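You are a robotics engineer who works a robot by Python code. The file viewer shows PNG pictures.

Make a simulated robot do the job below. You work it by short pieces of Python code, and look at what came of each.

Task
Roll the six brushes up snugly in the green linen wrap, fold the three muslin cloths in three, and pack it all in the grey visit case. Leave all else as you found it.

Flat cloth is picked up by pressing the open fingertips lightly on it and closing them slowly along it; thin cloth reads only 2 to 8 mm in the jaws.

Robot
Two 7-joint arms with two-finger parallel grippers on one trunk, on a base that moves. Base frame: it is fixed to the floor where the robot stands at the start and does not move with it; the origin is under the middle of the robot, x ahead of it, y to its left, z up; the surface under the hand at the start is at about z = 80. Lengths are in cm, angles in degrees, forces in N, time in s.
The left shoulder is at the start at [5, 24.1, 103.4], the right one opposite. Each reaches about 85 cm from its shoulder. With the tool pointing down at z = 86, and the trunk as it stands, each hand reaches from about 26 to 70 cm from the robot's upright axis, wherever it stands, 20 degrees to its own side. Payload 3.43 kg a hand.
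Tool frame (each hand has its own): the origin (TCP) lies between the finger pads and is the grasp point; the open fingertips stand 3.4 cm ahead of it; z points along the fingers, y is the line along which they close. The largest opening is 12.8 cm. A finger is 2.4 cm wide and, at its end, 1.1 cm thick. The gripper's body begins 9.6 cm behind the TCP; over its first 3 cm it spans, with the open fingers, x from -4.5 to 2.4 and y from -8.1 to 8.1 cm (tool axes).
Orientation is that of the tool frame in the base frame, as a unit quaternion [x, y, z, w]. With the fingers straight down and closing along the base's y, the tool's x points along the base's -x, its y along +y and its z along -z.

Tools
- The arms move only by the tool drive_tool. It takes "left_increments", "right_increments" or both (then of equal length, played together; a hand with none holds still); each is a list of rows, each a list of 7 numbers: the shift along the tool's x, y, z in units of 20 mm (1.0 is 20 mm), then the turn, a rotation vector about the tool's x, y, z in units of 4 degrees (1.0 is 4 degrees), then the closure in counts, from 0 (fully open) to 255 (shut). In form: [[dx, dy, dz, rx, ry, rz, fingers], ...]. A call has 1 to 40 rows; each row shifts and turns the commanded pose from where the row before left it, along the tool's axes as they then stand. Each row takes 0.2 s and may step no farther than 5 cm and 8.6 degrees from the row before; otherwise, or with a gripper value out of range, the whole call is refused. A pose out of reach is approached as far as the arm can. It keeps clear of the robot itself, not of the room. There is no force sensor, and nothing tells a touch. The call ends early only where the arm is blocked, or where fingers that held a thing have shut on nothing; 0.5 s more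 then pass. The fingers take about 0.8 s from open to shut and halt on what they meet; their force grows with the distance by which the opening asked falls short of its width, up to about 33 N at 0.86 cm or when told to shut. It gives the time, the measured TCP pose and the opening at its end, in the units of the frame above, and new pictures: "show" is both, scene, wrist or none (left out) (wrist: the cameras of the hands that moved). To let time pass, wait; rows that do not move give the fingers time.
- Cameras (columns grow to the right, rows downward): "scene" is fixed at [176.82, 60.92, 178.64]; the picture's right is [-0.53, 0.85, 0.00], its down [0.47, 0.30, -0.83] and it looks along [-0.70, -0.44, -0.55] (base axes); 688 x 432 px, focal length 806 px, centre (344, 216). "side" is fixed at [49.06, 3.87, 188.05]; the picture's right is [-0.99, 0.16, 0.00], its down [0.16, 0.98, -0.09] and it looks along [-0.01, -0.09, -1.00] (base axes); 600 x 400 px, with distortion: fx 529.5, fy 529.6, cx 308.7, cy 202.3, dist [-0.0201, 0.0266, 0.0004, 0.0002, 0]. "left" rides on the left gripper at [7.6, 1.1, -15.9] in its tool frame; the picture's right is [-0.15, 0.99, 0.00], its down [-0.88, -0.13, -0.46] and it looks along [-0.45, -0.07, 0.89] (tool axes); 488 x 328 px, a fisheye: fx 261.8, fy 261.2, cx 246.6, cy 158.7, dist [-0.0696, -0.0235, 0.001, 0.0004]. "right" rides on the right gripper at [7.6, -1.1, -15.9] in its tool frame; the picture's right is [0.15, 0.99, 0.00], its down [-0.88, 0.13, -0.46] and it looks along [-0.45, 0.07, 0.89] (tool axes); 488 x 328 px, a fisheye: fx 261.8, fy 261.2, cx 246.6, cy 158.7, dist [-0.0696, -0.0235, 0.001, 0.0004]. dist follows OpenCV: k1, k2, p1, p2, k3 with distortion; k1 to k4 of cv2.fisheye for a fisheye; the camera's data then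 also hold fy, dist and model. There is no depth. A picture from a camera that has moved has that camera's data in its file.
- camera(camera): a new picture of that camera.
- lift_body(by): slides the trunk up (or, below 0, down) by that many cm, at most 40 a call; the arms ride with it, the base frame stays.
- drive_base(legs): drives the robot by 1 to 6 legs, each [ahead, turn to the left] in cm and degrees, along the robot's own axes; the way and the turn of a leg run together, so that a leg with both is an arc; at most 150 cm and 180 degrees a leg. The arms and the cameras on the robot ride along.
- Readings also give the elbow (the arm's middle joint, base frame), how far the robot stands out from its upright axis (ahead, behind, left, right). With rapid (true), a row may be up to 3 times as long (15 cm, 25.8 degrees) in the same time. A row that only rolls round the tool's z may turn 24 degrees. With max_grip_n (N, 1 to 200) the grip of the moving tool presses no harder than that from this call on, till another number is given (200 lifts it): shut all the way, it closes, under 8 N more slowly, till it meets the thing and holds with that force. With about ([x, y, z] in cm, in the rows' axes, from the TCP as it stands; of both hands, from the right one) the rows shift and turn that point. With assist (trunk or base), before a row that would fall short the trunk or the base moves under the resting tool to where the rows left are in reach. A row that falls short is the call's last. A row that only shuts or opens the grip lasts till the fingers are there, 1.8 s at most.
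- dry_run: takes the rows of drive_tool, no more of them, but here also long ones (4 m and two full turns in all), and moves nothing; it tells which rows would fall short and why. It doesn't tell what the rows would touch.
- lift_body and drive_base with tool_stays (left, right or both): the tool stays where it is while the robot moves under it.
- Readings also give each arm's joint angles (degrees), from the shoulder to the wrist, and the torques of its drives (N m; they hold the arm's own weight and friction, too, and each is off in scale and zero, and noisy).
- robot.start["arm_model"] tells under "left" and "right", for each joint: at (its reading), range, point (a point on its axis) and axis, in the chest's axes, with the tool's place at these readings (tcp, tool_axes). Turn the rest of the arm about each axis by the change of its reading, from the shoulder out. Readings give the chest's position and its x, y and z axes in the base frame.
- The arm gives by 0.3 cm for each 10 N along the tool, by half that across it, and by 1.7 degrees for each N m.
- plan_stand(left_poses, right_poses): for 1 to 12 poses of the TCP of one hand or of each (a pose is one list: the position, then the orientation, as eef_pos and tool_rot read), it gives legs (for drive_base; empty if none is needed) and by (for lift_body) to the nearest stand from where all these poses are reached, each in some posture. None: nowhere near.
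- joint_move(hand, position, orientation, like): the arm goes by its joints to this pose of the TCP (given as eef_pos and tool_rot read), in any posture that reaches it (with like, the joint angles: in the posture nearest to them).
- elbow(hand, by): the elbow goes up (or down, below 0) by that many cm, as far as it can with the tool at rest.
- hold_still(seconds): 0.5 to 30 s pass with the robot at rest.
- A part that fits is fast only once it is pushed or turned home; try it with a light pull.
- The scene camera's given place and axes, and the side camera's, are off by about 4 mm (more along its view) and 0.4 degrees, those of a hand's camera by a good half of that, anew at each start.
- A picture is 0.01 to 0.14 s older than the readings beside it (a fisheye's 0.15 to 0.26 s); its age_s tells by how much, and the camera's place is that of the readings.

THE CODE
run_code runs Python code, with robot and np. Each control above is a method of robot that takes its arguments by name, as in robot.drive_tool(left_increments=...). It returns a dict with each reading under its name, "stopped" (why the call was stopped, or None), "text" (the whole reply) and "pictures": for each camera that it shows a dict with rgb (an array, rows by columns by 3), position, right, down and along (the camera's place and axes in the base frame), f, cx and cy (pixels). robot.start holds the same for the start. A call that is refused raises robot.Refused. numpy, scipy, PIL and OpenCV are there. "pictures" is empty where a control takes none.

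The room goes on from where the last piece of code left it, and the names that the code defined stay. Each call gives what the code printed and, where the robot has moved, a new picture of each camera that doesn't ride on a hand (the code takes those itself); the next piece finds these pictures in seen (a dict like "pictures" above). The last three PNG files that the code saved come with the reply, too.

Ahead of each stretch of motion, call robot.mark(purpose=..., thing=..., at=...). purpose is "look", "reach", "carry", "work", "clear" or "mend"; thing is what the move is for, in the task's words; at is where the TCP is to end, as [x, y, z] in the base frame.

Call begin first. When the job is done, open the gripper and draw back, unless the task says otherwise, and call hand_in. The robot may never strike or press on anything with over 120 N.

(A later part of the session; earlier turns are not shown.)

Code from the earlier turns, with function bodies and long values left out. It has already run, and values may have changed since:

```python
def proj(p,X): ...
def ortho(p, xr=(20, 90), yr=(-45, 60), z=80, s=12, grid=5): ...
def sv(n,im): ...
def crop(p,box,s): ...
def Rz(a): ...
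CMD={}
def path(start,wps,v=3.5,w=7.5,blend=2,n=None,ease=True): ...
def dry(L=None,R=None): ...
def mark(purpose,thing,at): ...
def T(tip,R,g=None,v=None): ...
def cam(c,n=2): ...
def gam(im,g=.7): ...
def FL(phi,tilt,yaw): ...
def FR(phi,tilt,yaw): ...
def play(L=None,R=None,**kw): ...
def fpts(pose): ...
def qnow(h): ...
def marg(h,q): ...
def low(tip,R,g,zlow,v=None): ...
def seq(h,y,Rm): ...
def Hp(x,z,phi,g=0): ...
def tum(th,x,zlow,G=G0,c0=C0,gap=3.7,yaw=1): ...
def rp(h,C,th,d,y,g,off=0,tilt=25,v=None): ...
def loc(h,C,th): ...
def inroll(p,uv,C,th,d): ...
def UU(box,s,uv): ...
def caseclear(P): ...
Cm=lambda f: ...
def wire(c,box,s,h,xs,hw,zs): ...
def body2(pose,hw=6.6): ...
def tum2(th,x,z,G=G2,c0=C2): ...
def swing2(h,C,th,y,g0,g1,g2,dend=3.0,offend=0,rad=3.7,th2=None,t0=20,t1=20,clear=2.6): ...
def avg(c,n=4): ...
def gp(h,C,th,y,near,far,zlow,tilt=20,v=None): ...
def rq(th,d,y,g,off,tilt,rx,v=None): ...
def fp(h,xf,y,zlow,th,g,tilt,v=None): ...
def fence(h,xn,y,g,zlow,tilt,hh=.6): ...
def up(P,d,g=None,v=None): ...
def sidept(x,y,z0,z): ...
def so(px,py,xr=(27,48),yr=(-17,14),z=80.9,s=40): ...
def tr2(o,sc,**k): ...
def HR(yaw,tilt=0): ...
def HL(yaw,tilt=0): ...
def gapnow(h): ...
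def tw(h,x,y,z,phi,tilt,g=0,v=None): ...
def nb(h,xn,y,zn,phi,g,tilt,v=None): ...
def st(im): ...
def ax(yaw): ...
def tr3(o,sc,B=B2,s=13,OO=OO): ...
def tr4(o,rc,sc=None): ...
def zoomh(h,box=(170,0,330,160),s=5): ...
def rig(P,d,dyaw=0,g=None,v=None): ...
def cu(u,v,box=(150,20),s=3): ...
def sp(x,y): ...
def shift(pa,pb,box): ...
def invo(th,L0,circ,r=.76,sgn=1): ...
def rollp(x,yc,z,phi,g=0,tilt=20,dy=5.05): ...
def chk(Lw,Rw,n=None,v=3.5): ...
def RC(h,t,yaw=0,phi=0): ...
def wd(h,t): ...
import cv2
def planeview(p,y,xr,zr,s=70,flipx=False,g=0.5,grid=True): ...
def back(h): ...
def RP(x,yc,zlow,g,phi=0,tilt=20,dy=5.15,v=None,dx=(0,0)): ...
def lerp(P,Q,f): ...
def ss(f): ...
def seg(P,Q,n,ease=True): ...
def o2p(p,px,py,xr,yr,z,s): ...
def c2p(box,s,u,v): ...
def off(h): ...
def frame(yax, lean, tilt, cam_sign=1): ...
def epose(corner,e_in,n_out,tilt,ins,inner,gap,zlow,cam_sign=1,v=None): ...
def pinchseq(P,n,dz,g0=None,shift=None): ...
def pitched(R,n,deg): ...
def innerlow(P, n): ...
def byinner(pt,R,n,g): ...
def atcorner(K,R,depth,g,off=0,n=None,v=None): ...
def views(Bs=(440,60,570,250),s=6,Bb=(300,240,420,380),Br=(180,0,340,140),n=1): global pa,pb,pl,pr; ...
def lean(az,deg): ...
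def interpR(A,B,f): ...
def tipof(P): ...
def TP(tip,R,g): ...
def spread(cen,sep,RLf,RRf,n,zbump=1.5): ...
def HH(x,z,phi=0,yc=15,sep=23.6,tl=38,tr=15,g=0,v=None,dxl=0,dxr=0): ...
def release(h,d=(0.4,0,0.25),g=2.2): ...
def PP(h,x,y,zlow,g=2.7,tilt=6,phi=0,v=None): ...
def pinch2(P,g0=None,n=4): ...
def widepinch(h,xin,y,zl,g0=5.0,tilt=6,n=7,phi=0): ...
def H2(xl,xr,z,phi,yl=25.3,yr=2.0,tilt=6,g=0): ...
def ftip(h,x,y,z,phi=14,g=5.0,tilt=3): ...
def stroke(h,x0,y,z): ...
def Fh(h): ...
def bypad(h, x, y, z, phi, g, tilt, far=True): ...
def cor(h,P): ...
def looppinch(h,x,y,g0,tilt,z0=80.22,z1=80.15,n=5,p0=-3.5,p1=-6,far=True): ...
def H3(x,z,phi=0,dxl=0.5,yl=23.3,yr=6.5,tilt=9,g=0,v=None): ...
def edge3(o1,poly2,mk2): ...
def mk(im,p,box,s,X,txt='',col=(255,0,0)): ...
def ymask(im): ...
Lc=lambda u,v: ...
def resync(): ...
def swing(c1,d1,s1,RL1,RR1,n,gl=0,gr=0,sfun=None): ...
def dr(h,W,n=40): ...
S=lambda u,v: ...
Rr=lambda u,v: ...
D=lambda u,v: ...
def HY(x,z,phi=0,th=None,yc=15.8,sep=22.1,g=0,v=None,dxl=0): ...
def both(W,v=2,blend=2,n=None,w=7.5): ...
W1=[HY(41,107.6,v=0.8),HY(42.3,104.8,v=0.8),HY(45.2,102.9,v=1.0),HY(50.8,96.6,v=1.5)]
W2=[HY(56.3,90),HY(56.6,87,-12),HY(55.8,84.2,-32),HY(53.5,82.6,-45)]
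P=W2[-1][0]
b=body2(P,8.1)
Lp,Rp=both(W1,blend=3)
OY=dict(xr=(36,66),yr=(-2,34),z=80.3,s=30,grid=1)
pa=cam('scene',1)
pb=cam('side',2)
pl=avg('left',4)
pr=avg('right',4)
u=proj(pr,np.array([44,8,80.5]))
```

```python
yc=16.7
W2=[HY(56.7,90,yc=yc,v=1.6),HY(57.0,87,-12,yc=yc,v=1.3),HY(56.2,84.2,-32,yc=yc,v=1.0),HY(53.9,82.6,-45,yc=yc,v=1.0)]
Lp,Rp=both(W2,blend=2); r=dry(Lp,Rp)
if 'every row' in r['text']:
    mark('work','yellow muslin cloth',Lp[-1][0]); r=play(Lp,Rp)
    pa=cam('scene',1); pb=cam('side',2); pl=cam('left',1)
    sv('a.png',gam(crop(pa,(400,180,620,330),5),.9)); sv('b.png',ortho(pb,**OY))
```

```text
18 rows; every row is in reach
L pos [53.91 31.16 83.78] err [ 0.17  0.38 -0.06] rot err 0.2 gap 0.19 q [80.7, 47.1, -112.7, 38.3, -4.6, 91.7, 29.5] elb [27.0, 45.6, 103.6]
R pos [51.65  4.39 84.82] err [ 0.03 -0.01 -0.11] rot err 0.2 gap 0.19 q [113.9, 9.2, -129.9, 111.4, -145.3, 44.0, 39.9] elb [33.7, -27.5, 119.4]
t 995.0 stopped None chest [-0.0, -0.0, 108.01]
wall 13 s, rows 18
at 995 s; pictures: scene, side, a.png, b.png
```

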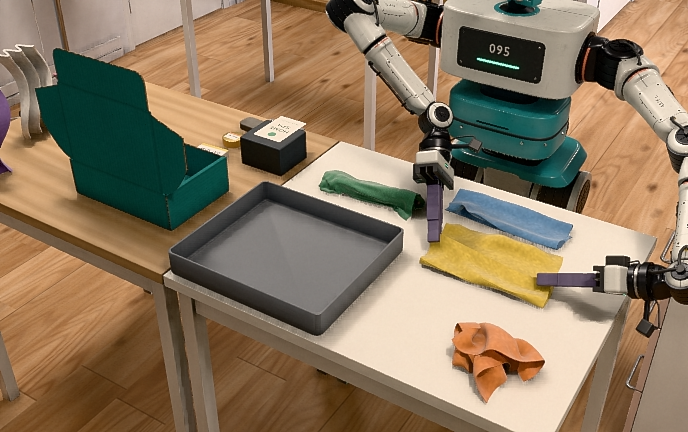

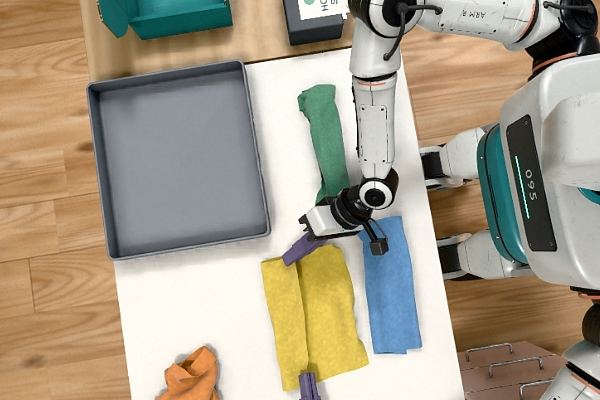

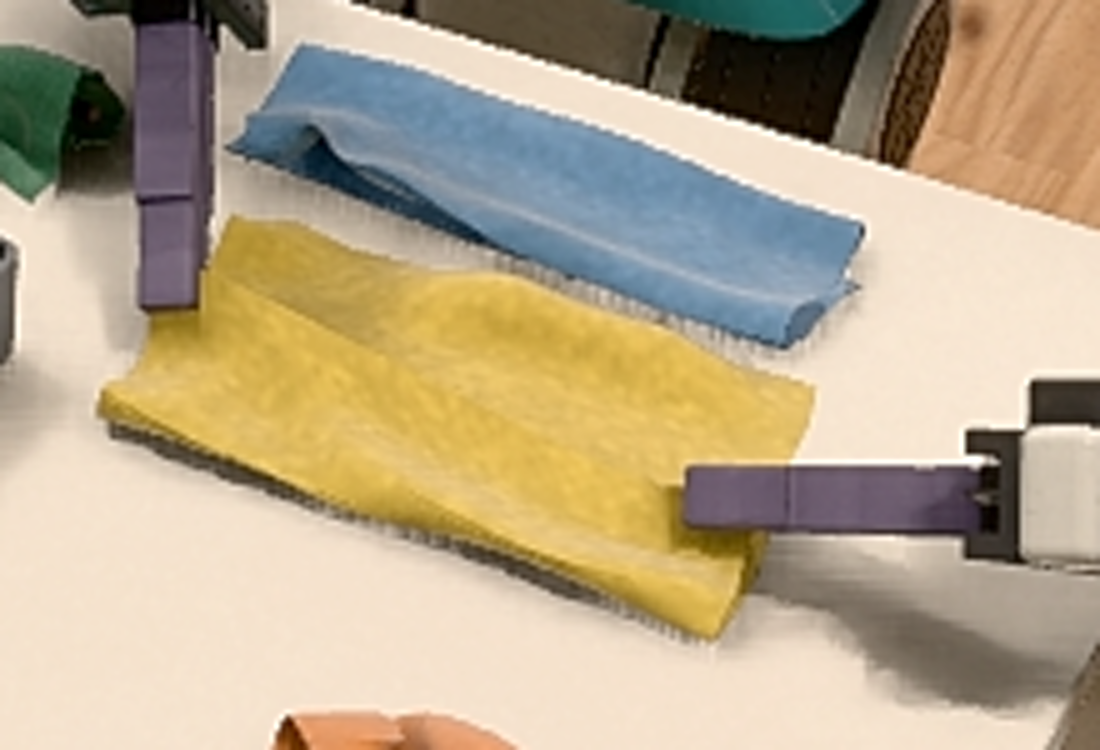

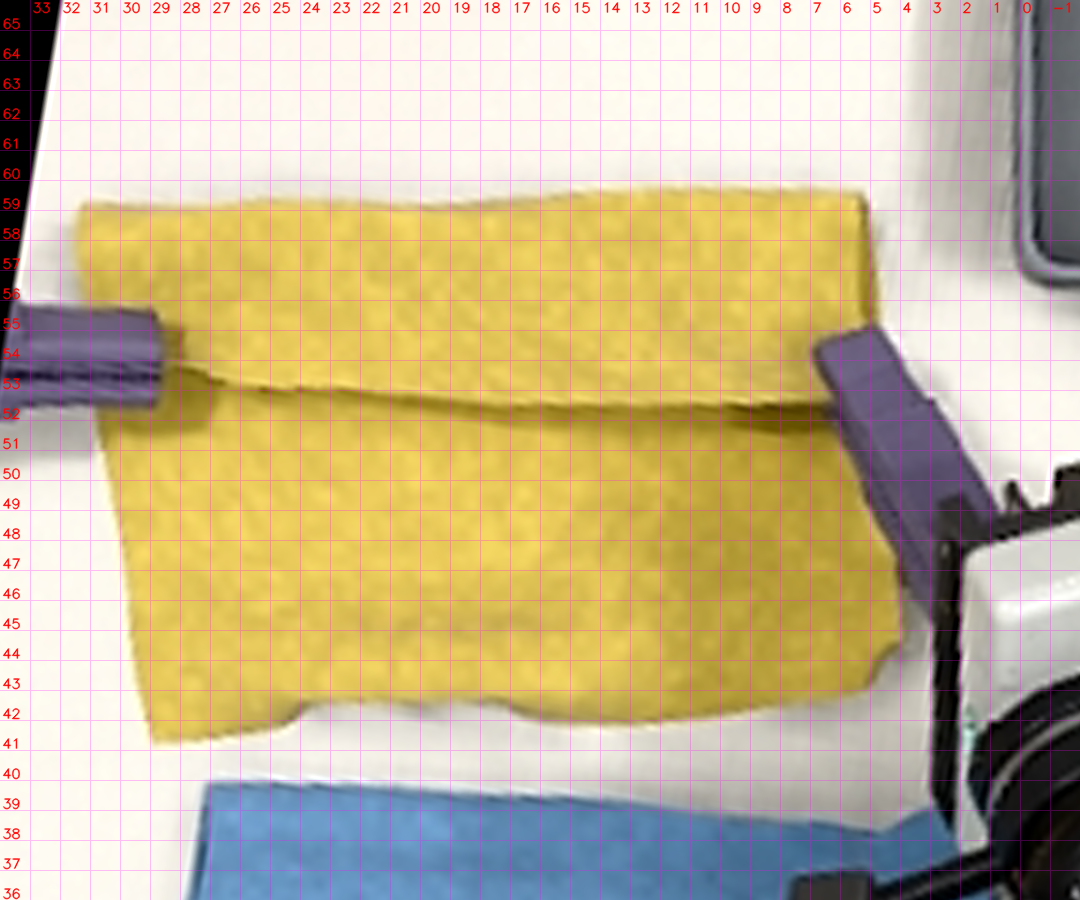

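```python
a,b=HY(53.7,82.5,-45,yc=yc,dxl=-1.3)
Lp=path(CMD['left'],[a],v=0.6); Rp=path(CMD['right'],[b],n=len(Lp))
cl,cr=CMD['left'],CMD['right']; CMD['left'],CMD['right']=Lp[-1],Rp[-1]
L2=release('left',d=(-0.3,0.3,0.3),g=2.2); R2=release('right',d=(-0.4,0,0.25),g=2.2)
La=L2[-1]; Ra=R2[-1]
L3=[(La[0]+[-0.3,1.6,0.5],La[1],2.4),(La[0]+[-0.3,3.4,1.3],La[1],2.6)]
R3=[(Ra[0]+[-1.1,-0.5,0.9],Ra[1],2.4),(Ra[0]+[-2.0,-1.0,2.2],Ra[1],2.6)]
Lw=[T((54,31,88),FL(0,50,180),3.4),T((57,25.5,87),FL(2,12,180),3.6)]
Rw=[T((52,6,88),FR(-25,20,0),3.4),T((57,8,87),FR(0,18,0),3.6)]
L4=path(L3[-1],Lw,v=2.5); R4=path(R3[-1],Rw,n=len(L4))
CMD['left'],CMD['right']=cl,cr
r=dry(Lp+L2+L3+L4,Rp+R2+R3+R4)
```

```text
24 rows; every row is in reach
at 995 s; pictures: scene, side
```

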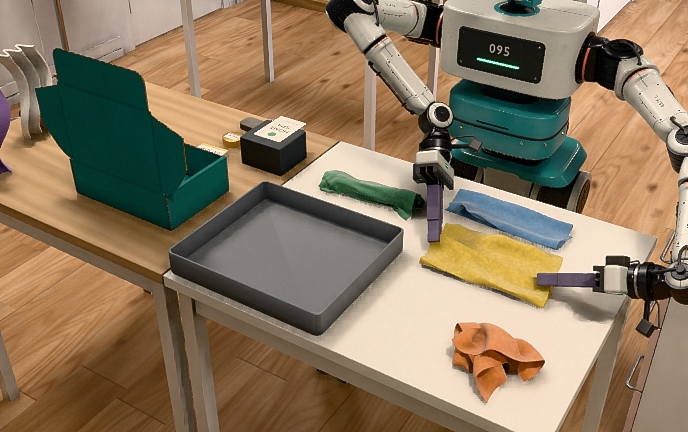

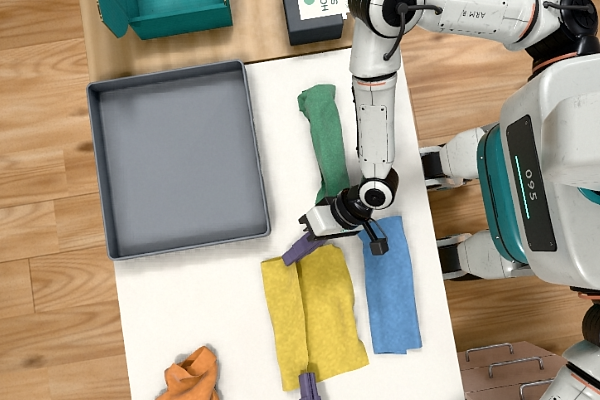

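```python
mark('clear','yellow muslin cloth',L4[-1][0]); r=play(Lp+L2+L3+L4,Rp+R2+R3+R4)
pa=cam('scene',2); pb=cam('side',2); pl=cam('left',2); pr=cam('right',2)
sv('a.png',gam(crop(pa,(400,190,600,330),6),.9)); sv('b.png',ortho(pb,**OY)); sv('c.png',np.vstack([cv2.resize(p['rgb'][:200,100:400],None,fx=3.2,fy=3.2,interpolation=cv2.INTER_CUBIC) for p in (pl,pr)]))
```

```text
L pos [57.29 26.6  90.26] err [ 0.17  0.39 -0.06] rot err 0.3 gap 3.49 q [114.3, 34.6, -126.7, 64.4, -50.2, 77.4, 108.7] elb [29.6, 40.4, 117.7]
R pos [57.02  6.85 90.1 ] err [ 0.02 -0.1  -0.13] rot err 0.4 gap 3.38 q [103.0, -2.1, -108.3, 47.9, -55.0, 72.4, -45.1] elb [35.3, -21.1, 114.3]
t 1000.3 stopped None chest [-0.0, -0.0, 107.92]
wall 9 s, rows 24
at 1000 s; pictures: scene, side, a.png, b.png, c.png
```

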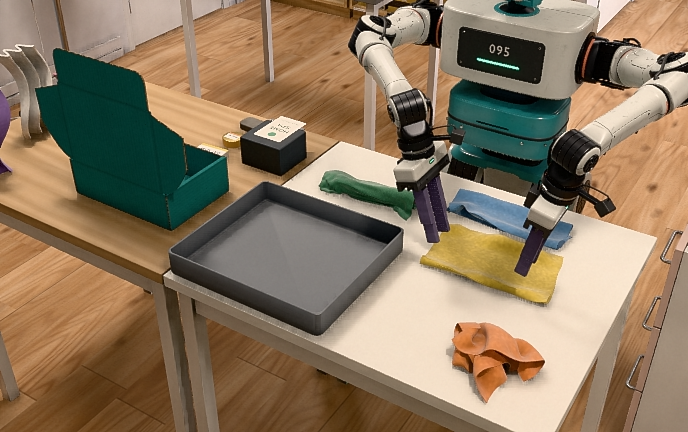

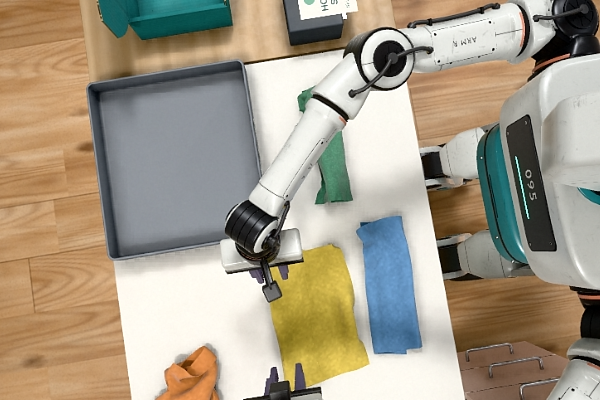

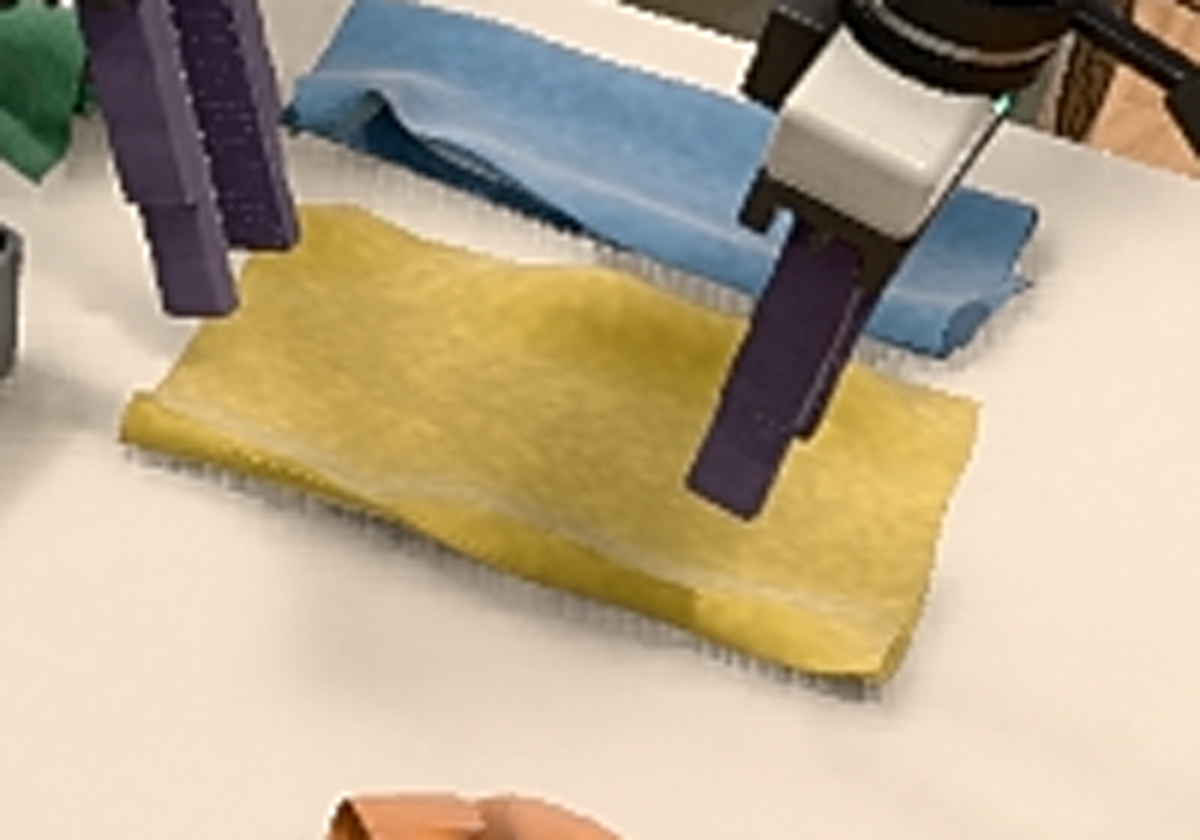

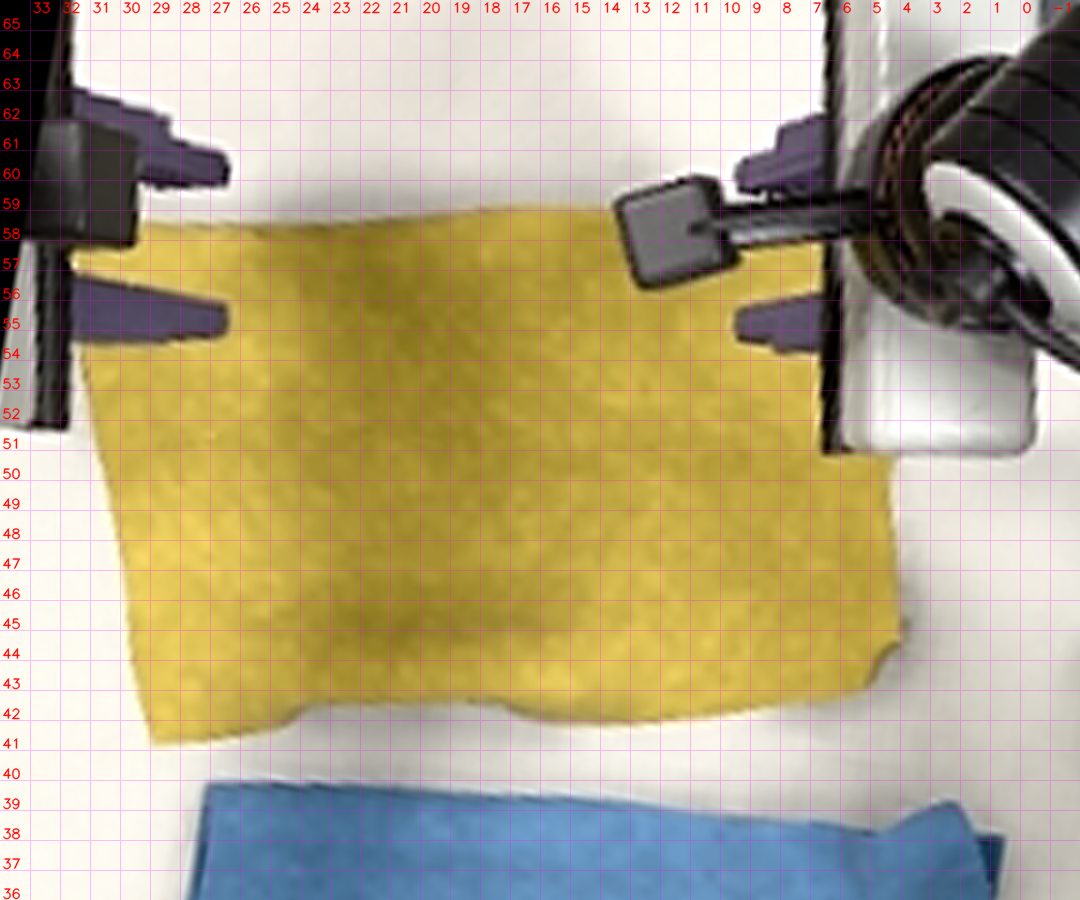

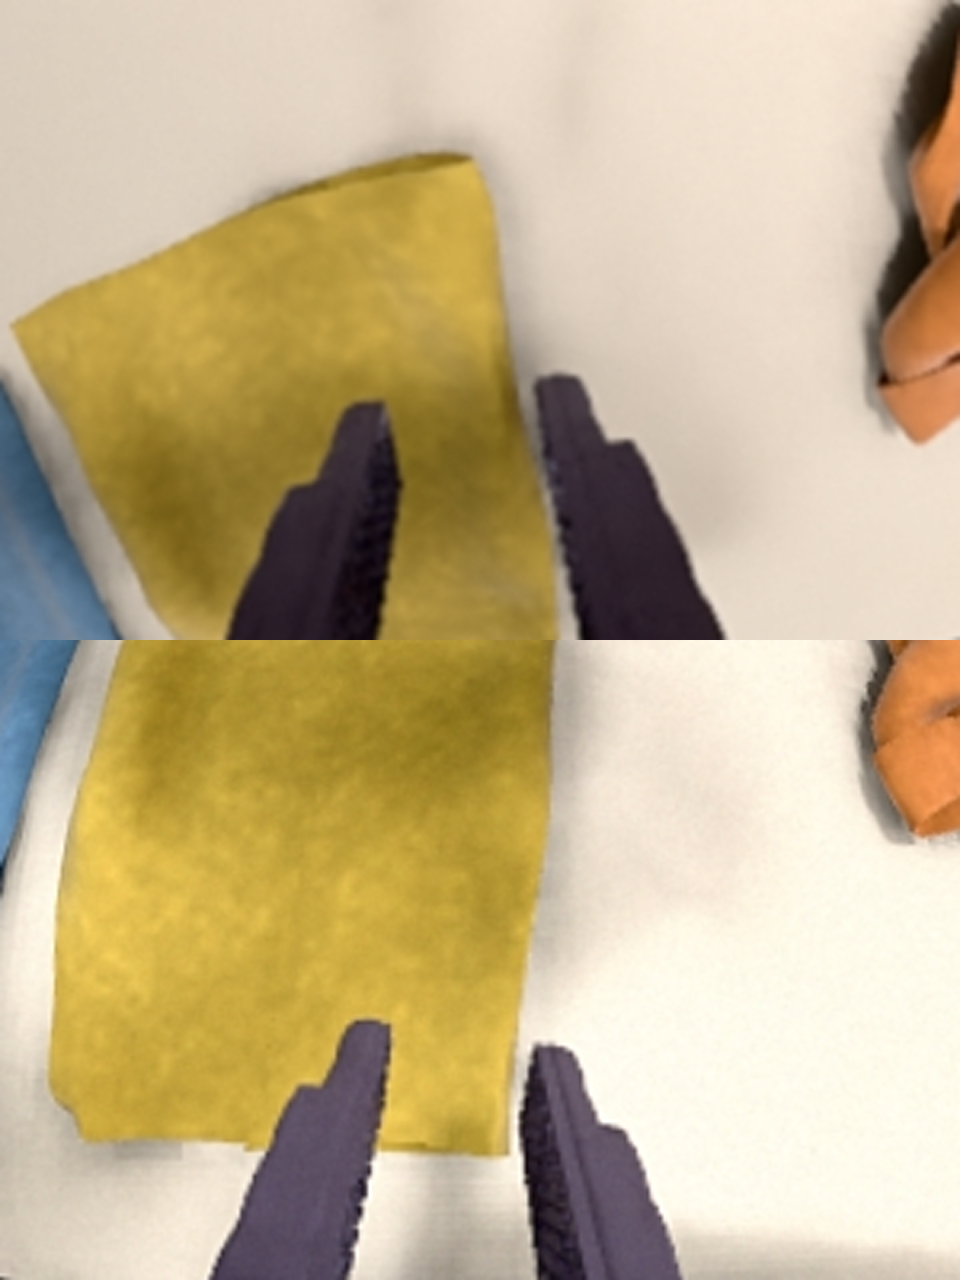

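```python
ROLL={'left':180,'right':0}
def bypad(h,x,y,z,phi,g,tilt,far=True):
    R=Fh(h)(phi,tilt,ROLL[h]); n=(-1,0) if far else (1,0)
    q=innerlow((np.zeros(3),R,g),n); tip=3.4*R[:,2]
    return (np.array([x-q[0],y-tip[1],z-q[2]]),R,g)
OZ=dict(xr=(38,62),yr=(0,34),z=81.0,s=30,grid=1)
sv('a.png',ortho(pl,**OZ)); sv('b.png',ortho(pr,**OZ))
for t in (9,13,17):
    Q=looppinch('right',56.7,9.0,3.5,t,p0=3.5,p1=6,far=False)
    print(t,dr('right',[Q[0],Q[-1]],n=12))
Q=looppinch('left',55.9,27.3,3.5,9,p0=3.5,p1=6,far=False); print(dr('left',[Q[0],Q[-1],T((43,26,82.3),FL(-40,9,180),0)],n=20))
```

```text
9 right hand would fall short: row 8, 9 (row 8: the arm would meet the robot's body; short by 0.7 cm and 1.0 degrees; no clear posture reaches the last pose from here; it does with the base 10.0 cm ahead and 0.0 to the left; it does with the tool turned by [10.0
13 right hand would fall short: row 10 (row 10: the arm would meet the robot's body; short by 0.3 cm and 1.0 degrees; no clear posture reaches the last pose from here; it does with the base 10.0 cm ahead and 0.0 to the left; it does with the tool turned by [10.0,
17 every row is in reach
every row is in reach
at 1000 s; pictures: scene, side, a.png, b.png
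```

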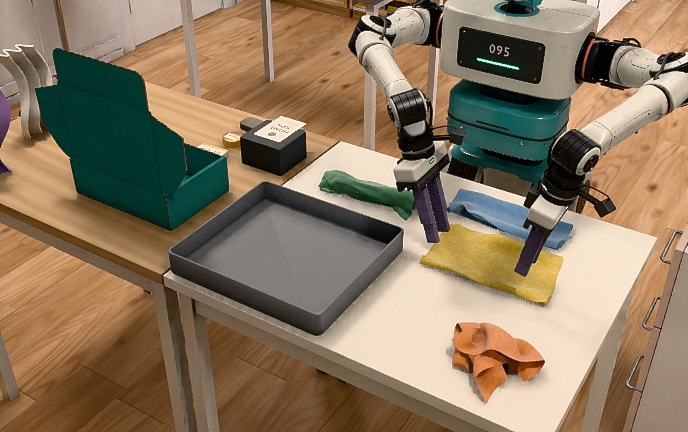

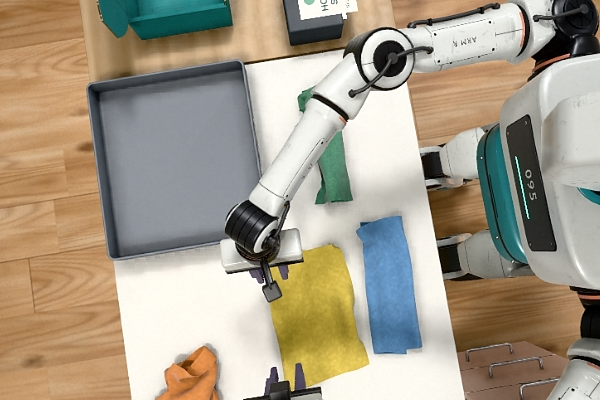

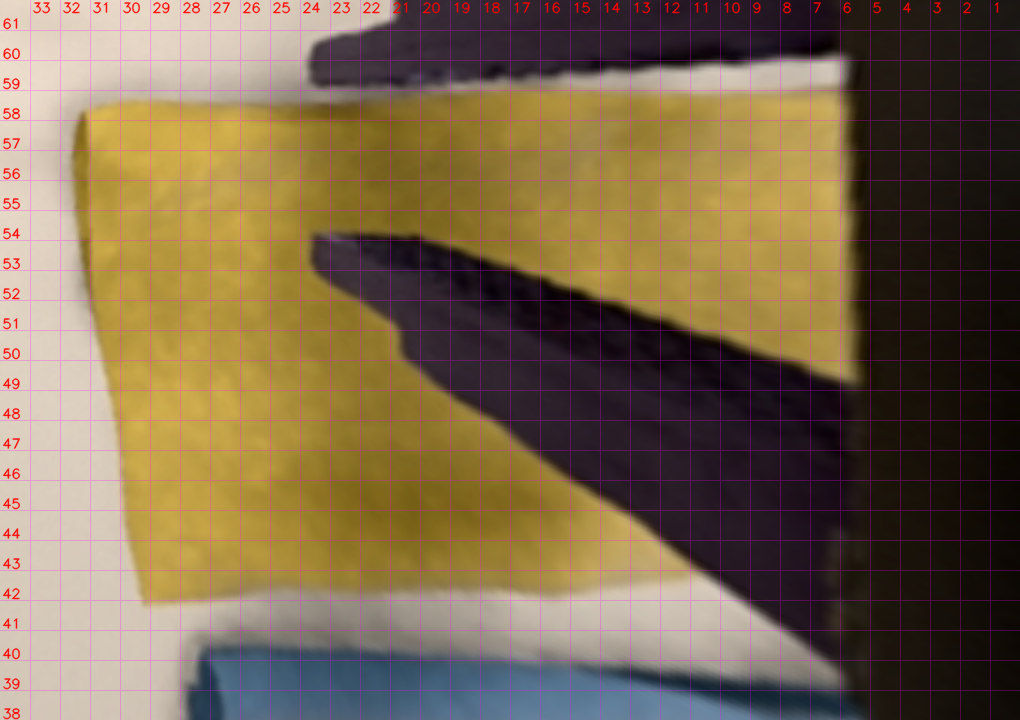

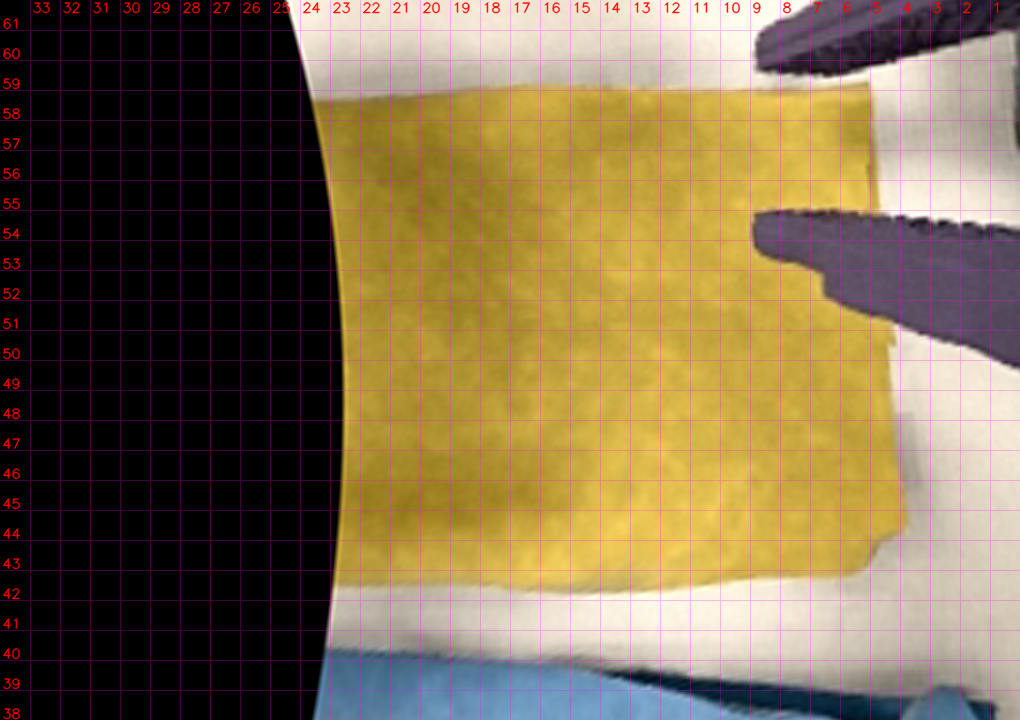

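```python
QL=looppinch('left',55.95,27.2,3.5,9,p0=3.5,p1=5,far=False); QR=looppinch('right',56.4,9.2,3.5,17,p0=3.5,p1=5,far=False)
upz=lambda P,d:(P[0]+[0,0,d],P[1],P[2])
Lp=path(CMD['left'],[upz(QL[0],2)+(2,),QL[0]+(0.8,)]); Rp=path(CMD['right'],[upz(QR[0],2)+(2,),QR[0]+(0.8,)],n=len(Lp))
Lp+=QL[1:]; Rp+=QR[1:]
print([fpts(q)[:,2].min().round(2) for q in QR])
r=dry(Lp,Rp)
if 'every row' in r['text']:
    mark('reach','yellow muslin cloth',QL[-1][0]); r=play(Lp,Rp)
    pa=cam('scene',2); pl=cam('left',2); pr=cam('right',2)
    sv('a.png',gam(crop(pa,(400,190,600,330),6),.9)); sv('c.png',np.vstack([gam(cv2.resize(p['rgb'][50:180,170:330],None,fx=5,fy=5,interpolation=cv2.INTER_CUBIC),.8) for p in (pl,pr)]))
```

```text
[np.float64(80.04), np.float64(80.04), np.float64(80.05), np.float64(80.06), np.float64(80.07), np.float64(80.09), np.float64(80.15), np.float64(80.15), np.float64(80.13)]
15 rows; every row is in reach
L pos [56.45 27.78 83.74] err [0.13 0.32 0.11] rot err 0.2 gap 0.21 q [105.6, 34.9, -123.5, 63.4, -56.6, 76.4, 109.2] elb [30.7, 40.5, 114.0]
R pos [56.84  8.15 83.74] err [-0.05 -0.08 -0.08] rot err 0.2 gap 0.21 q [93.8, -9.8, -108.9, 33.2, -54.8, 75.6, -51.3] elb [35.2, -17.0, 109.4]
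t 1003.6 stopped None chest [-0.02, -0.02, 108.0]
wall 10 s, rows 15
at 1004 s; pictures: scene, side, a.png, c.png
```

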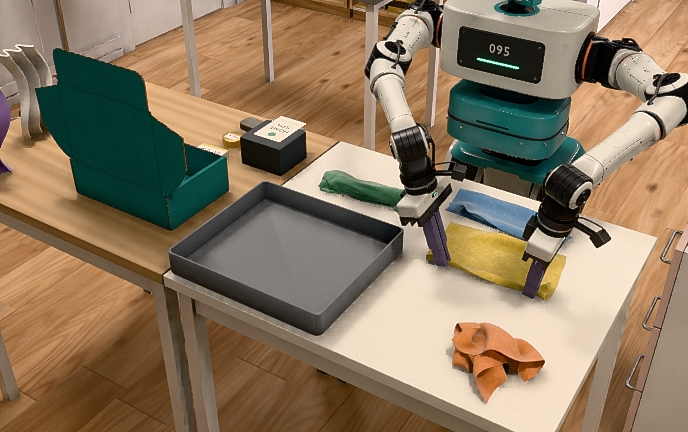

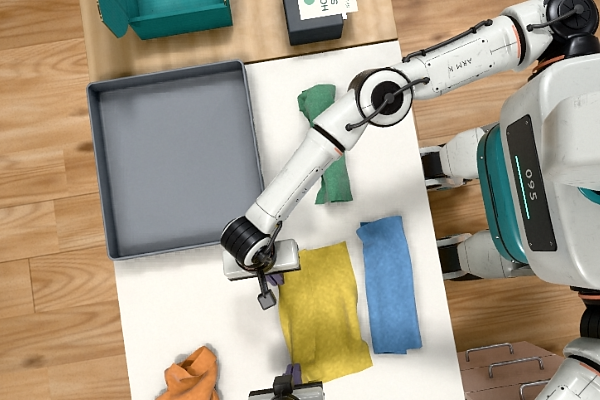

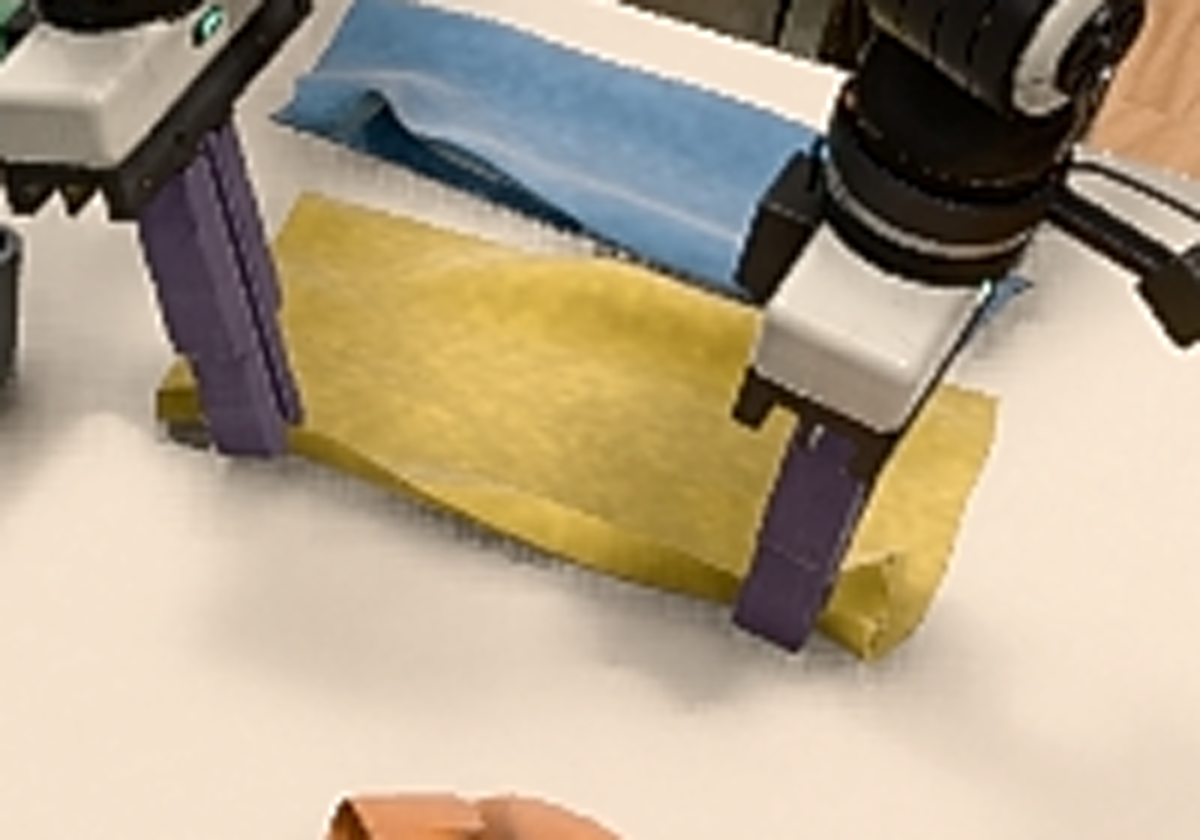

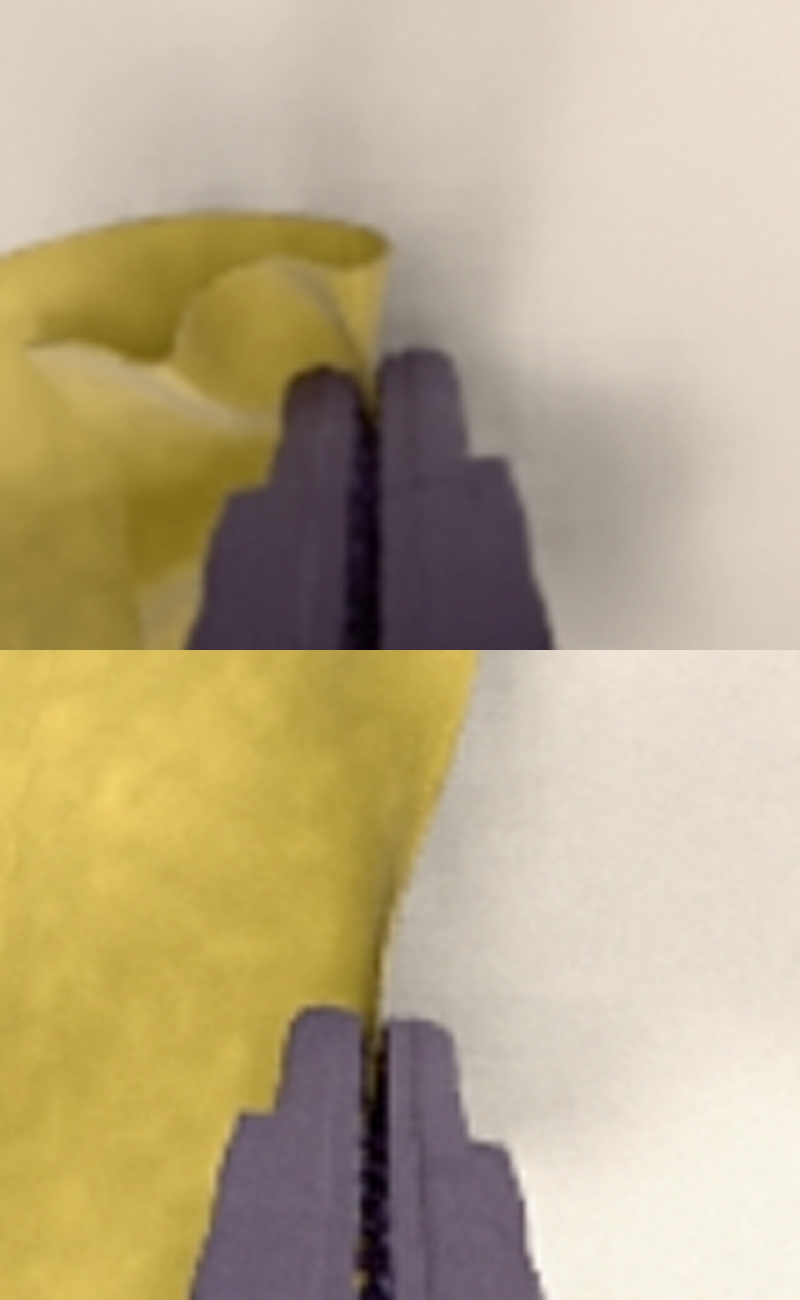

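```python
pb=cam('side',2); sv('b.png',ortho(pb,**OY))
sv('a.png',ortho(pl,xr=(38,62),yr=(14,36),z=80.5,s=40,grid=1)); sv('c.png',ortho(pr,xr=(38,62),yr=(0,22),z=80.5,s=40,grid=1))
print(tipof(CMD['left']),tipof(CMD['right']))
```

```text
[56.03 26.93 80.29] [56.6   9.22 80.58]
at 1004 s; pictures: b.png, a.png, c.png
```

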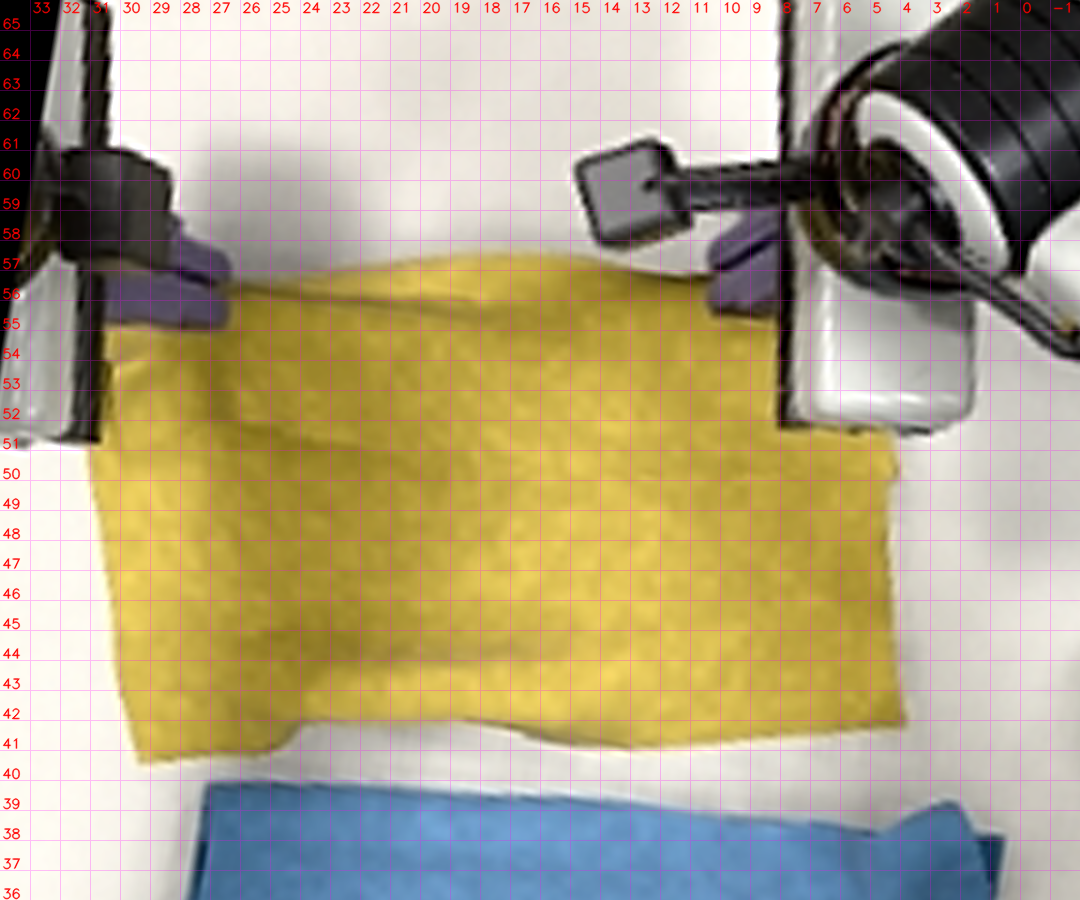

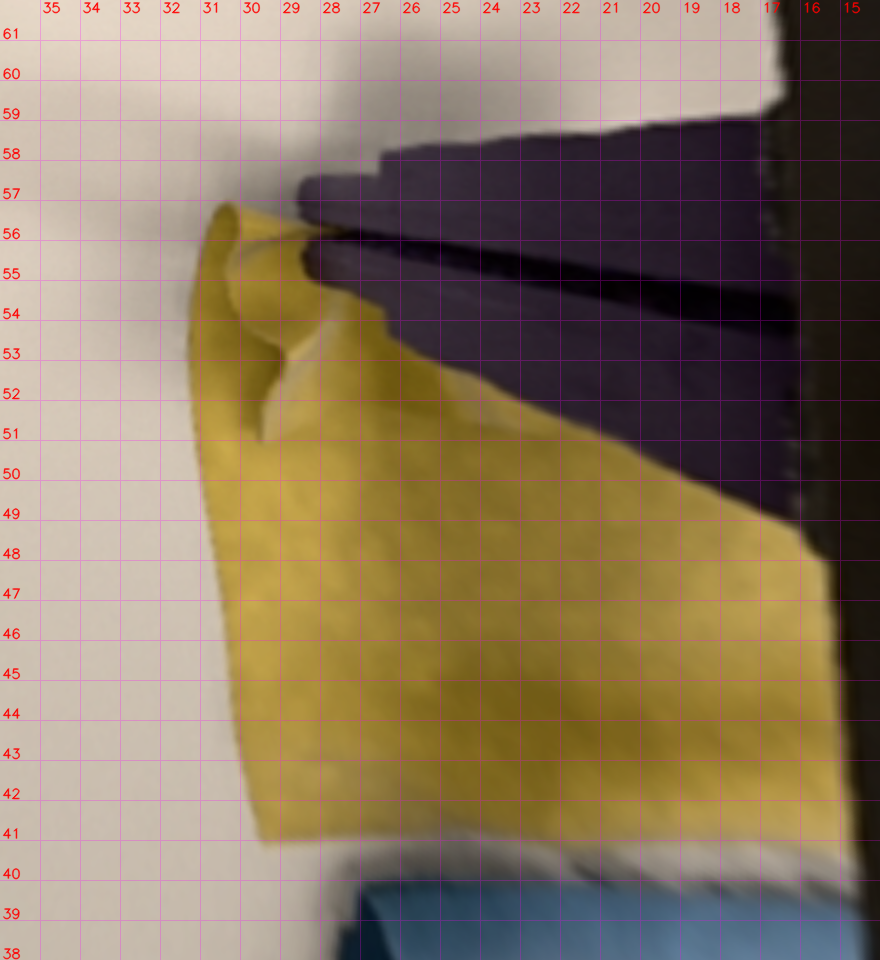

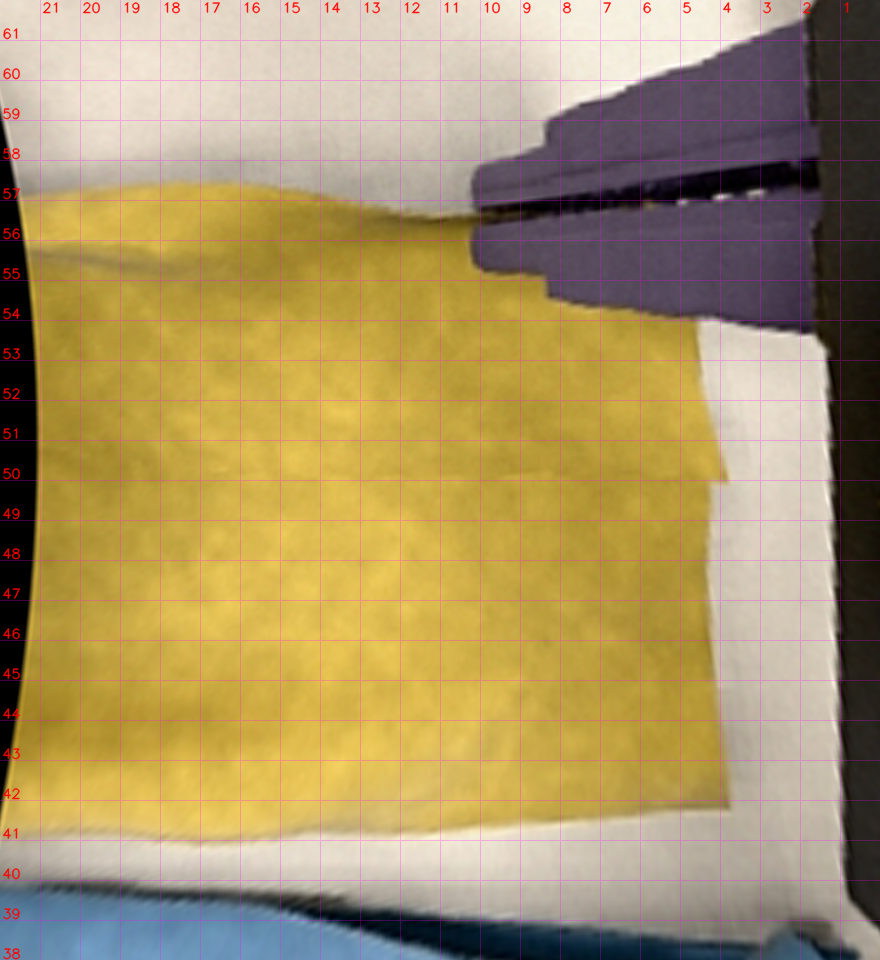

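```python
def H5(x,z,phi,dy=0,dxl=-0.5,g=0,v=None,yl=27.2,yr=9.2,tl=9,tr=17):
    a=cor('left',T((x+dxl,yl+dy,z),FL(phi,tl,ROLL['left']),g)); b=cor('right',T((x,yr+dy,z+0.2),FR(phi,tr,0),g))
    return (a+(v,),b+(v,)) if v else (a,b)
W=[H5(56.0,82.9,0,0,v=1.2),H5(54.2,85.9,-5,-0.1,v=1.4),H5(50.6,87.5,-14,-0.4,v=1.4)]
W2=[H5(46.6,86.4,-26,-0.8,v=1.4),H5(44.2,84.2,-35,-1.0,v=1.2),H5(43.3,82.3,-40,-1.1,v=1.0)]
Lp,Rp=both(W+W2); r=dry(Lp,Rp)
Lp,Rp=both(W)
if 'every row' in r['text']:
    mark('work','yellow muslin cloth',Lp[-1][0]); r=play(Lp,Rp)
    pa=cam('scene',2); pb=cam('side',2); pl=cam('left',2); pr=cam('right',2)
    sv('a.png',gam(crop(pa,(400,170,600,310),6),.9)); sv('b.png',ortho(pb,**OY)); sv('c.png',np.vstack([gam(cv2.resize(p['rgb'][0:180,130:350],None,fx=4,fy=4,interpolation=cv2.INTER_CUBIC),.8) for p in (pl,pr)]))
```

```text
20 rows; left hand would fall short: row 20 (row 20: joint 4 at its end (1 is at the shoulder); short by 0.4 cm and 1.0 degrees; the last pose is in reach with the trunk moved by 5.0 cm; with assist the robot looks for a place from which the rows are in reach)
at 1004 s; pictures: scene, side
```

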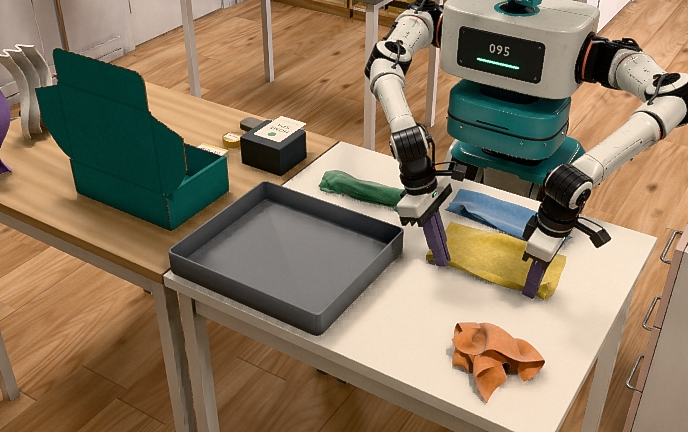

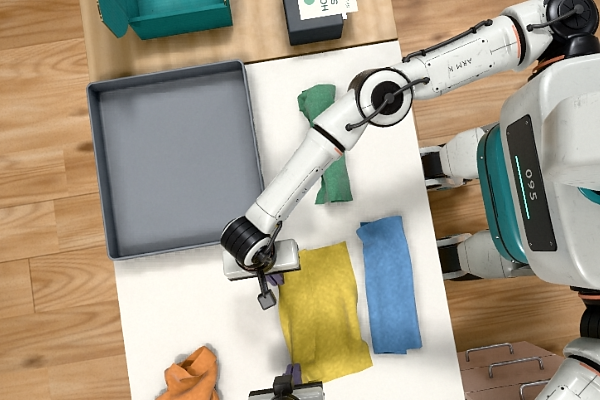

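```python
W2=[H5(46.6,86.4,-23,-0.8,v=1.4),H5(44.2,84.2,-30,-1.0,v=1.2),H5(43.3,82.3,-34,-1.1,v=1.0)]
Lp,Rp=both(W+W2); r=dry(Lp,Rp)
Lp,Rp=both(W)
if 'every row' in r['text']:
    mark('work','yellow muslin cloth',Lp[-1][0]); r=play(Lp,Rp)
    pa=cam('scene',2); pb=cam('side',2); pl=cam('left',2); pr=cam('right',2)
    sv('a.png',gam(crop(pa,(400,170,600,310),6),.9)); sv('b.png',ortho(pb,**OY)); sv('c.png',np.vstack([gam(cv2.resize(p['rgb'][0:180,130:350],None,fx=4,fy=4,interpolation=cv2.INTER_CUBIC),.8) for p in (pl,pr)]))
```

```text
19 rows; every row is in reach
L pos [49.32 27.44 90.65] err [ 0.19  0.38 -0.08] rot err 0.4 gap 0.21 q [123.6, 58.4, -123.0, 106.4, -77.1, 65.8, 131.2] elb [20.3, 49.7, 116.9]
R pos [49.81  7.78 90.85] err [ 0.05 -0.05 -0.1 ] rot err 0.5 gap 0.21 q [117.1, 5.9, -115.6, 87.0, -68.4, 51.1, -18.1] elb [33.0, -25.5, 121.4]
t 1006.3 stopped None chest [0.01, 0.0, 108.02]
wall 10 s, rows 11
at 1006 s; pictures: scene, side, a.png, b.png, c.png
```

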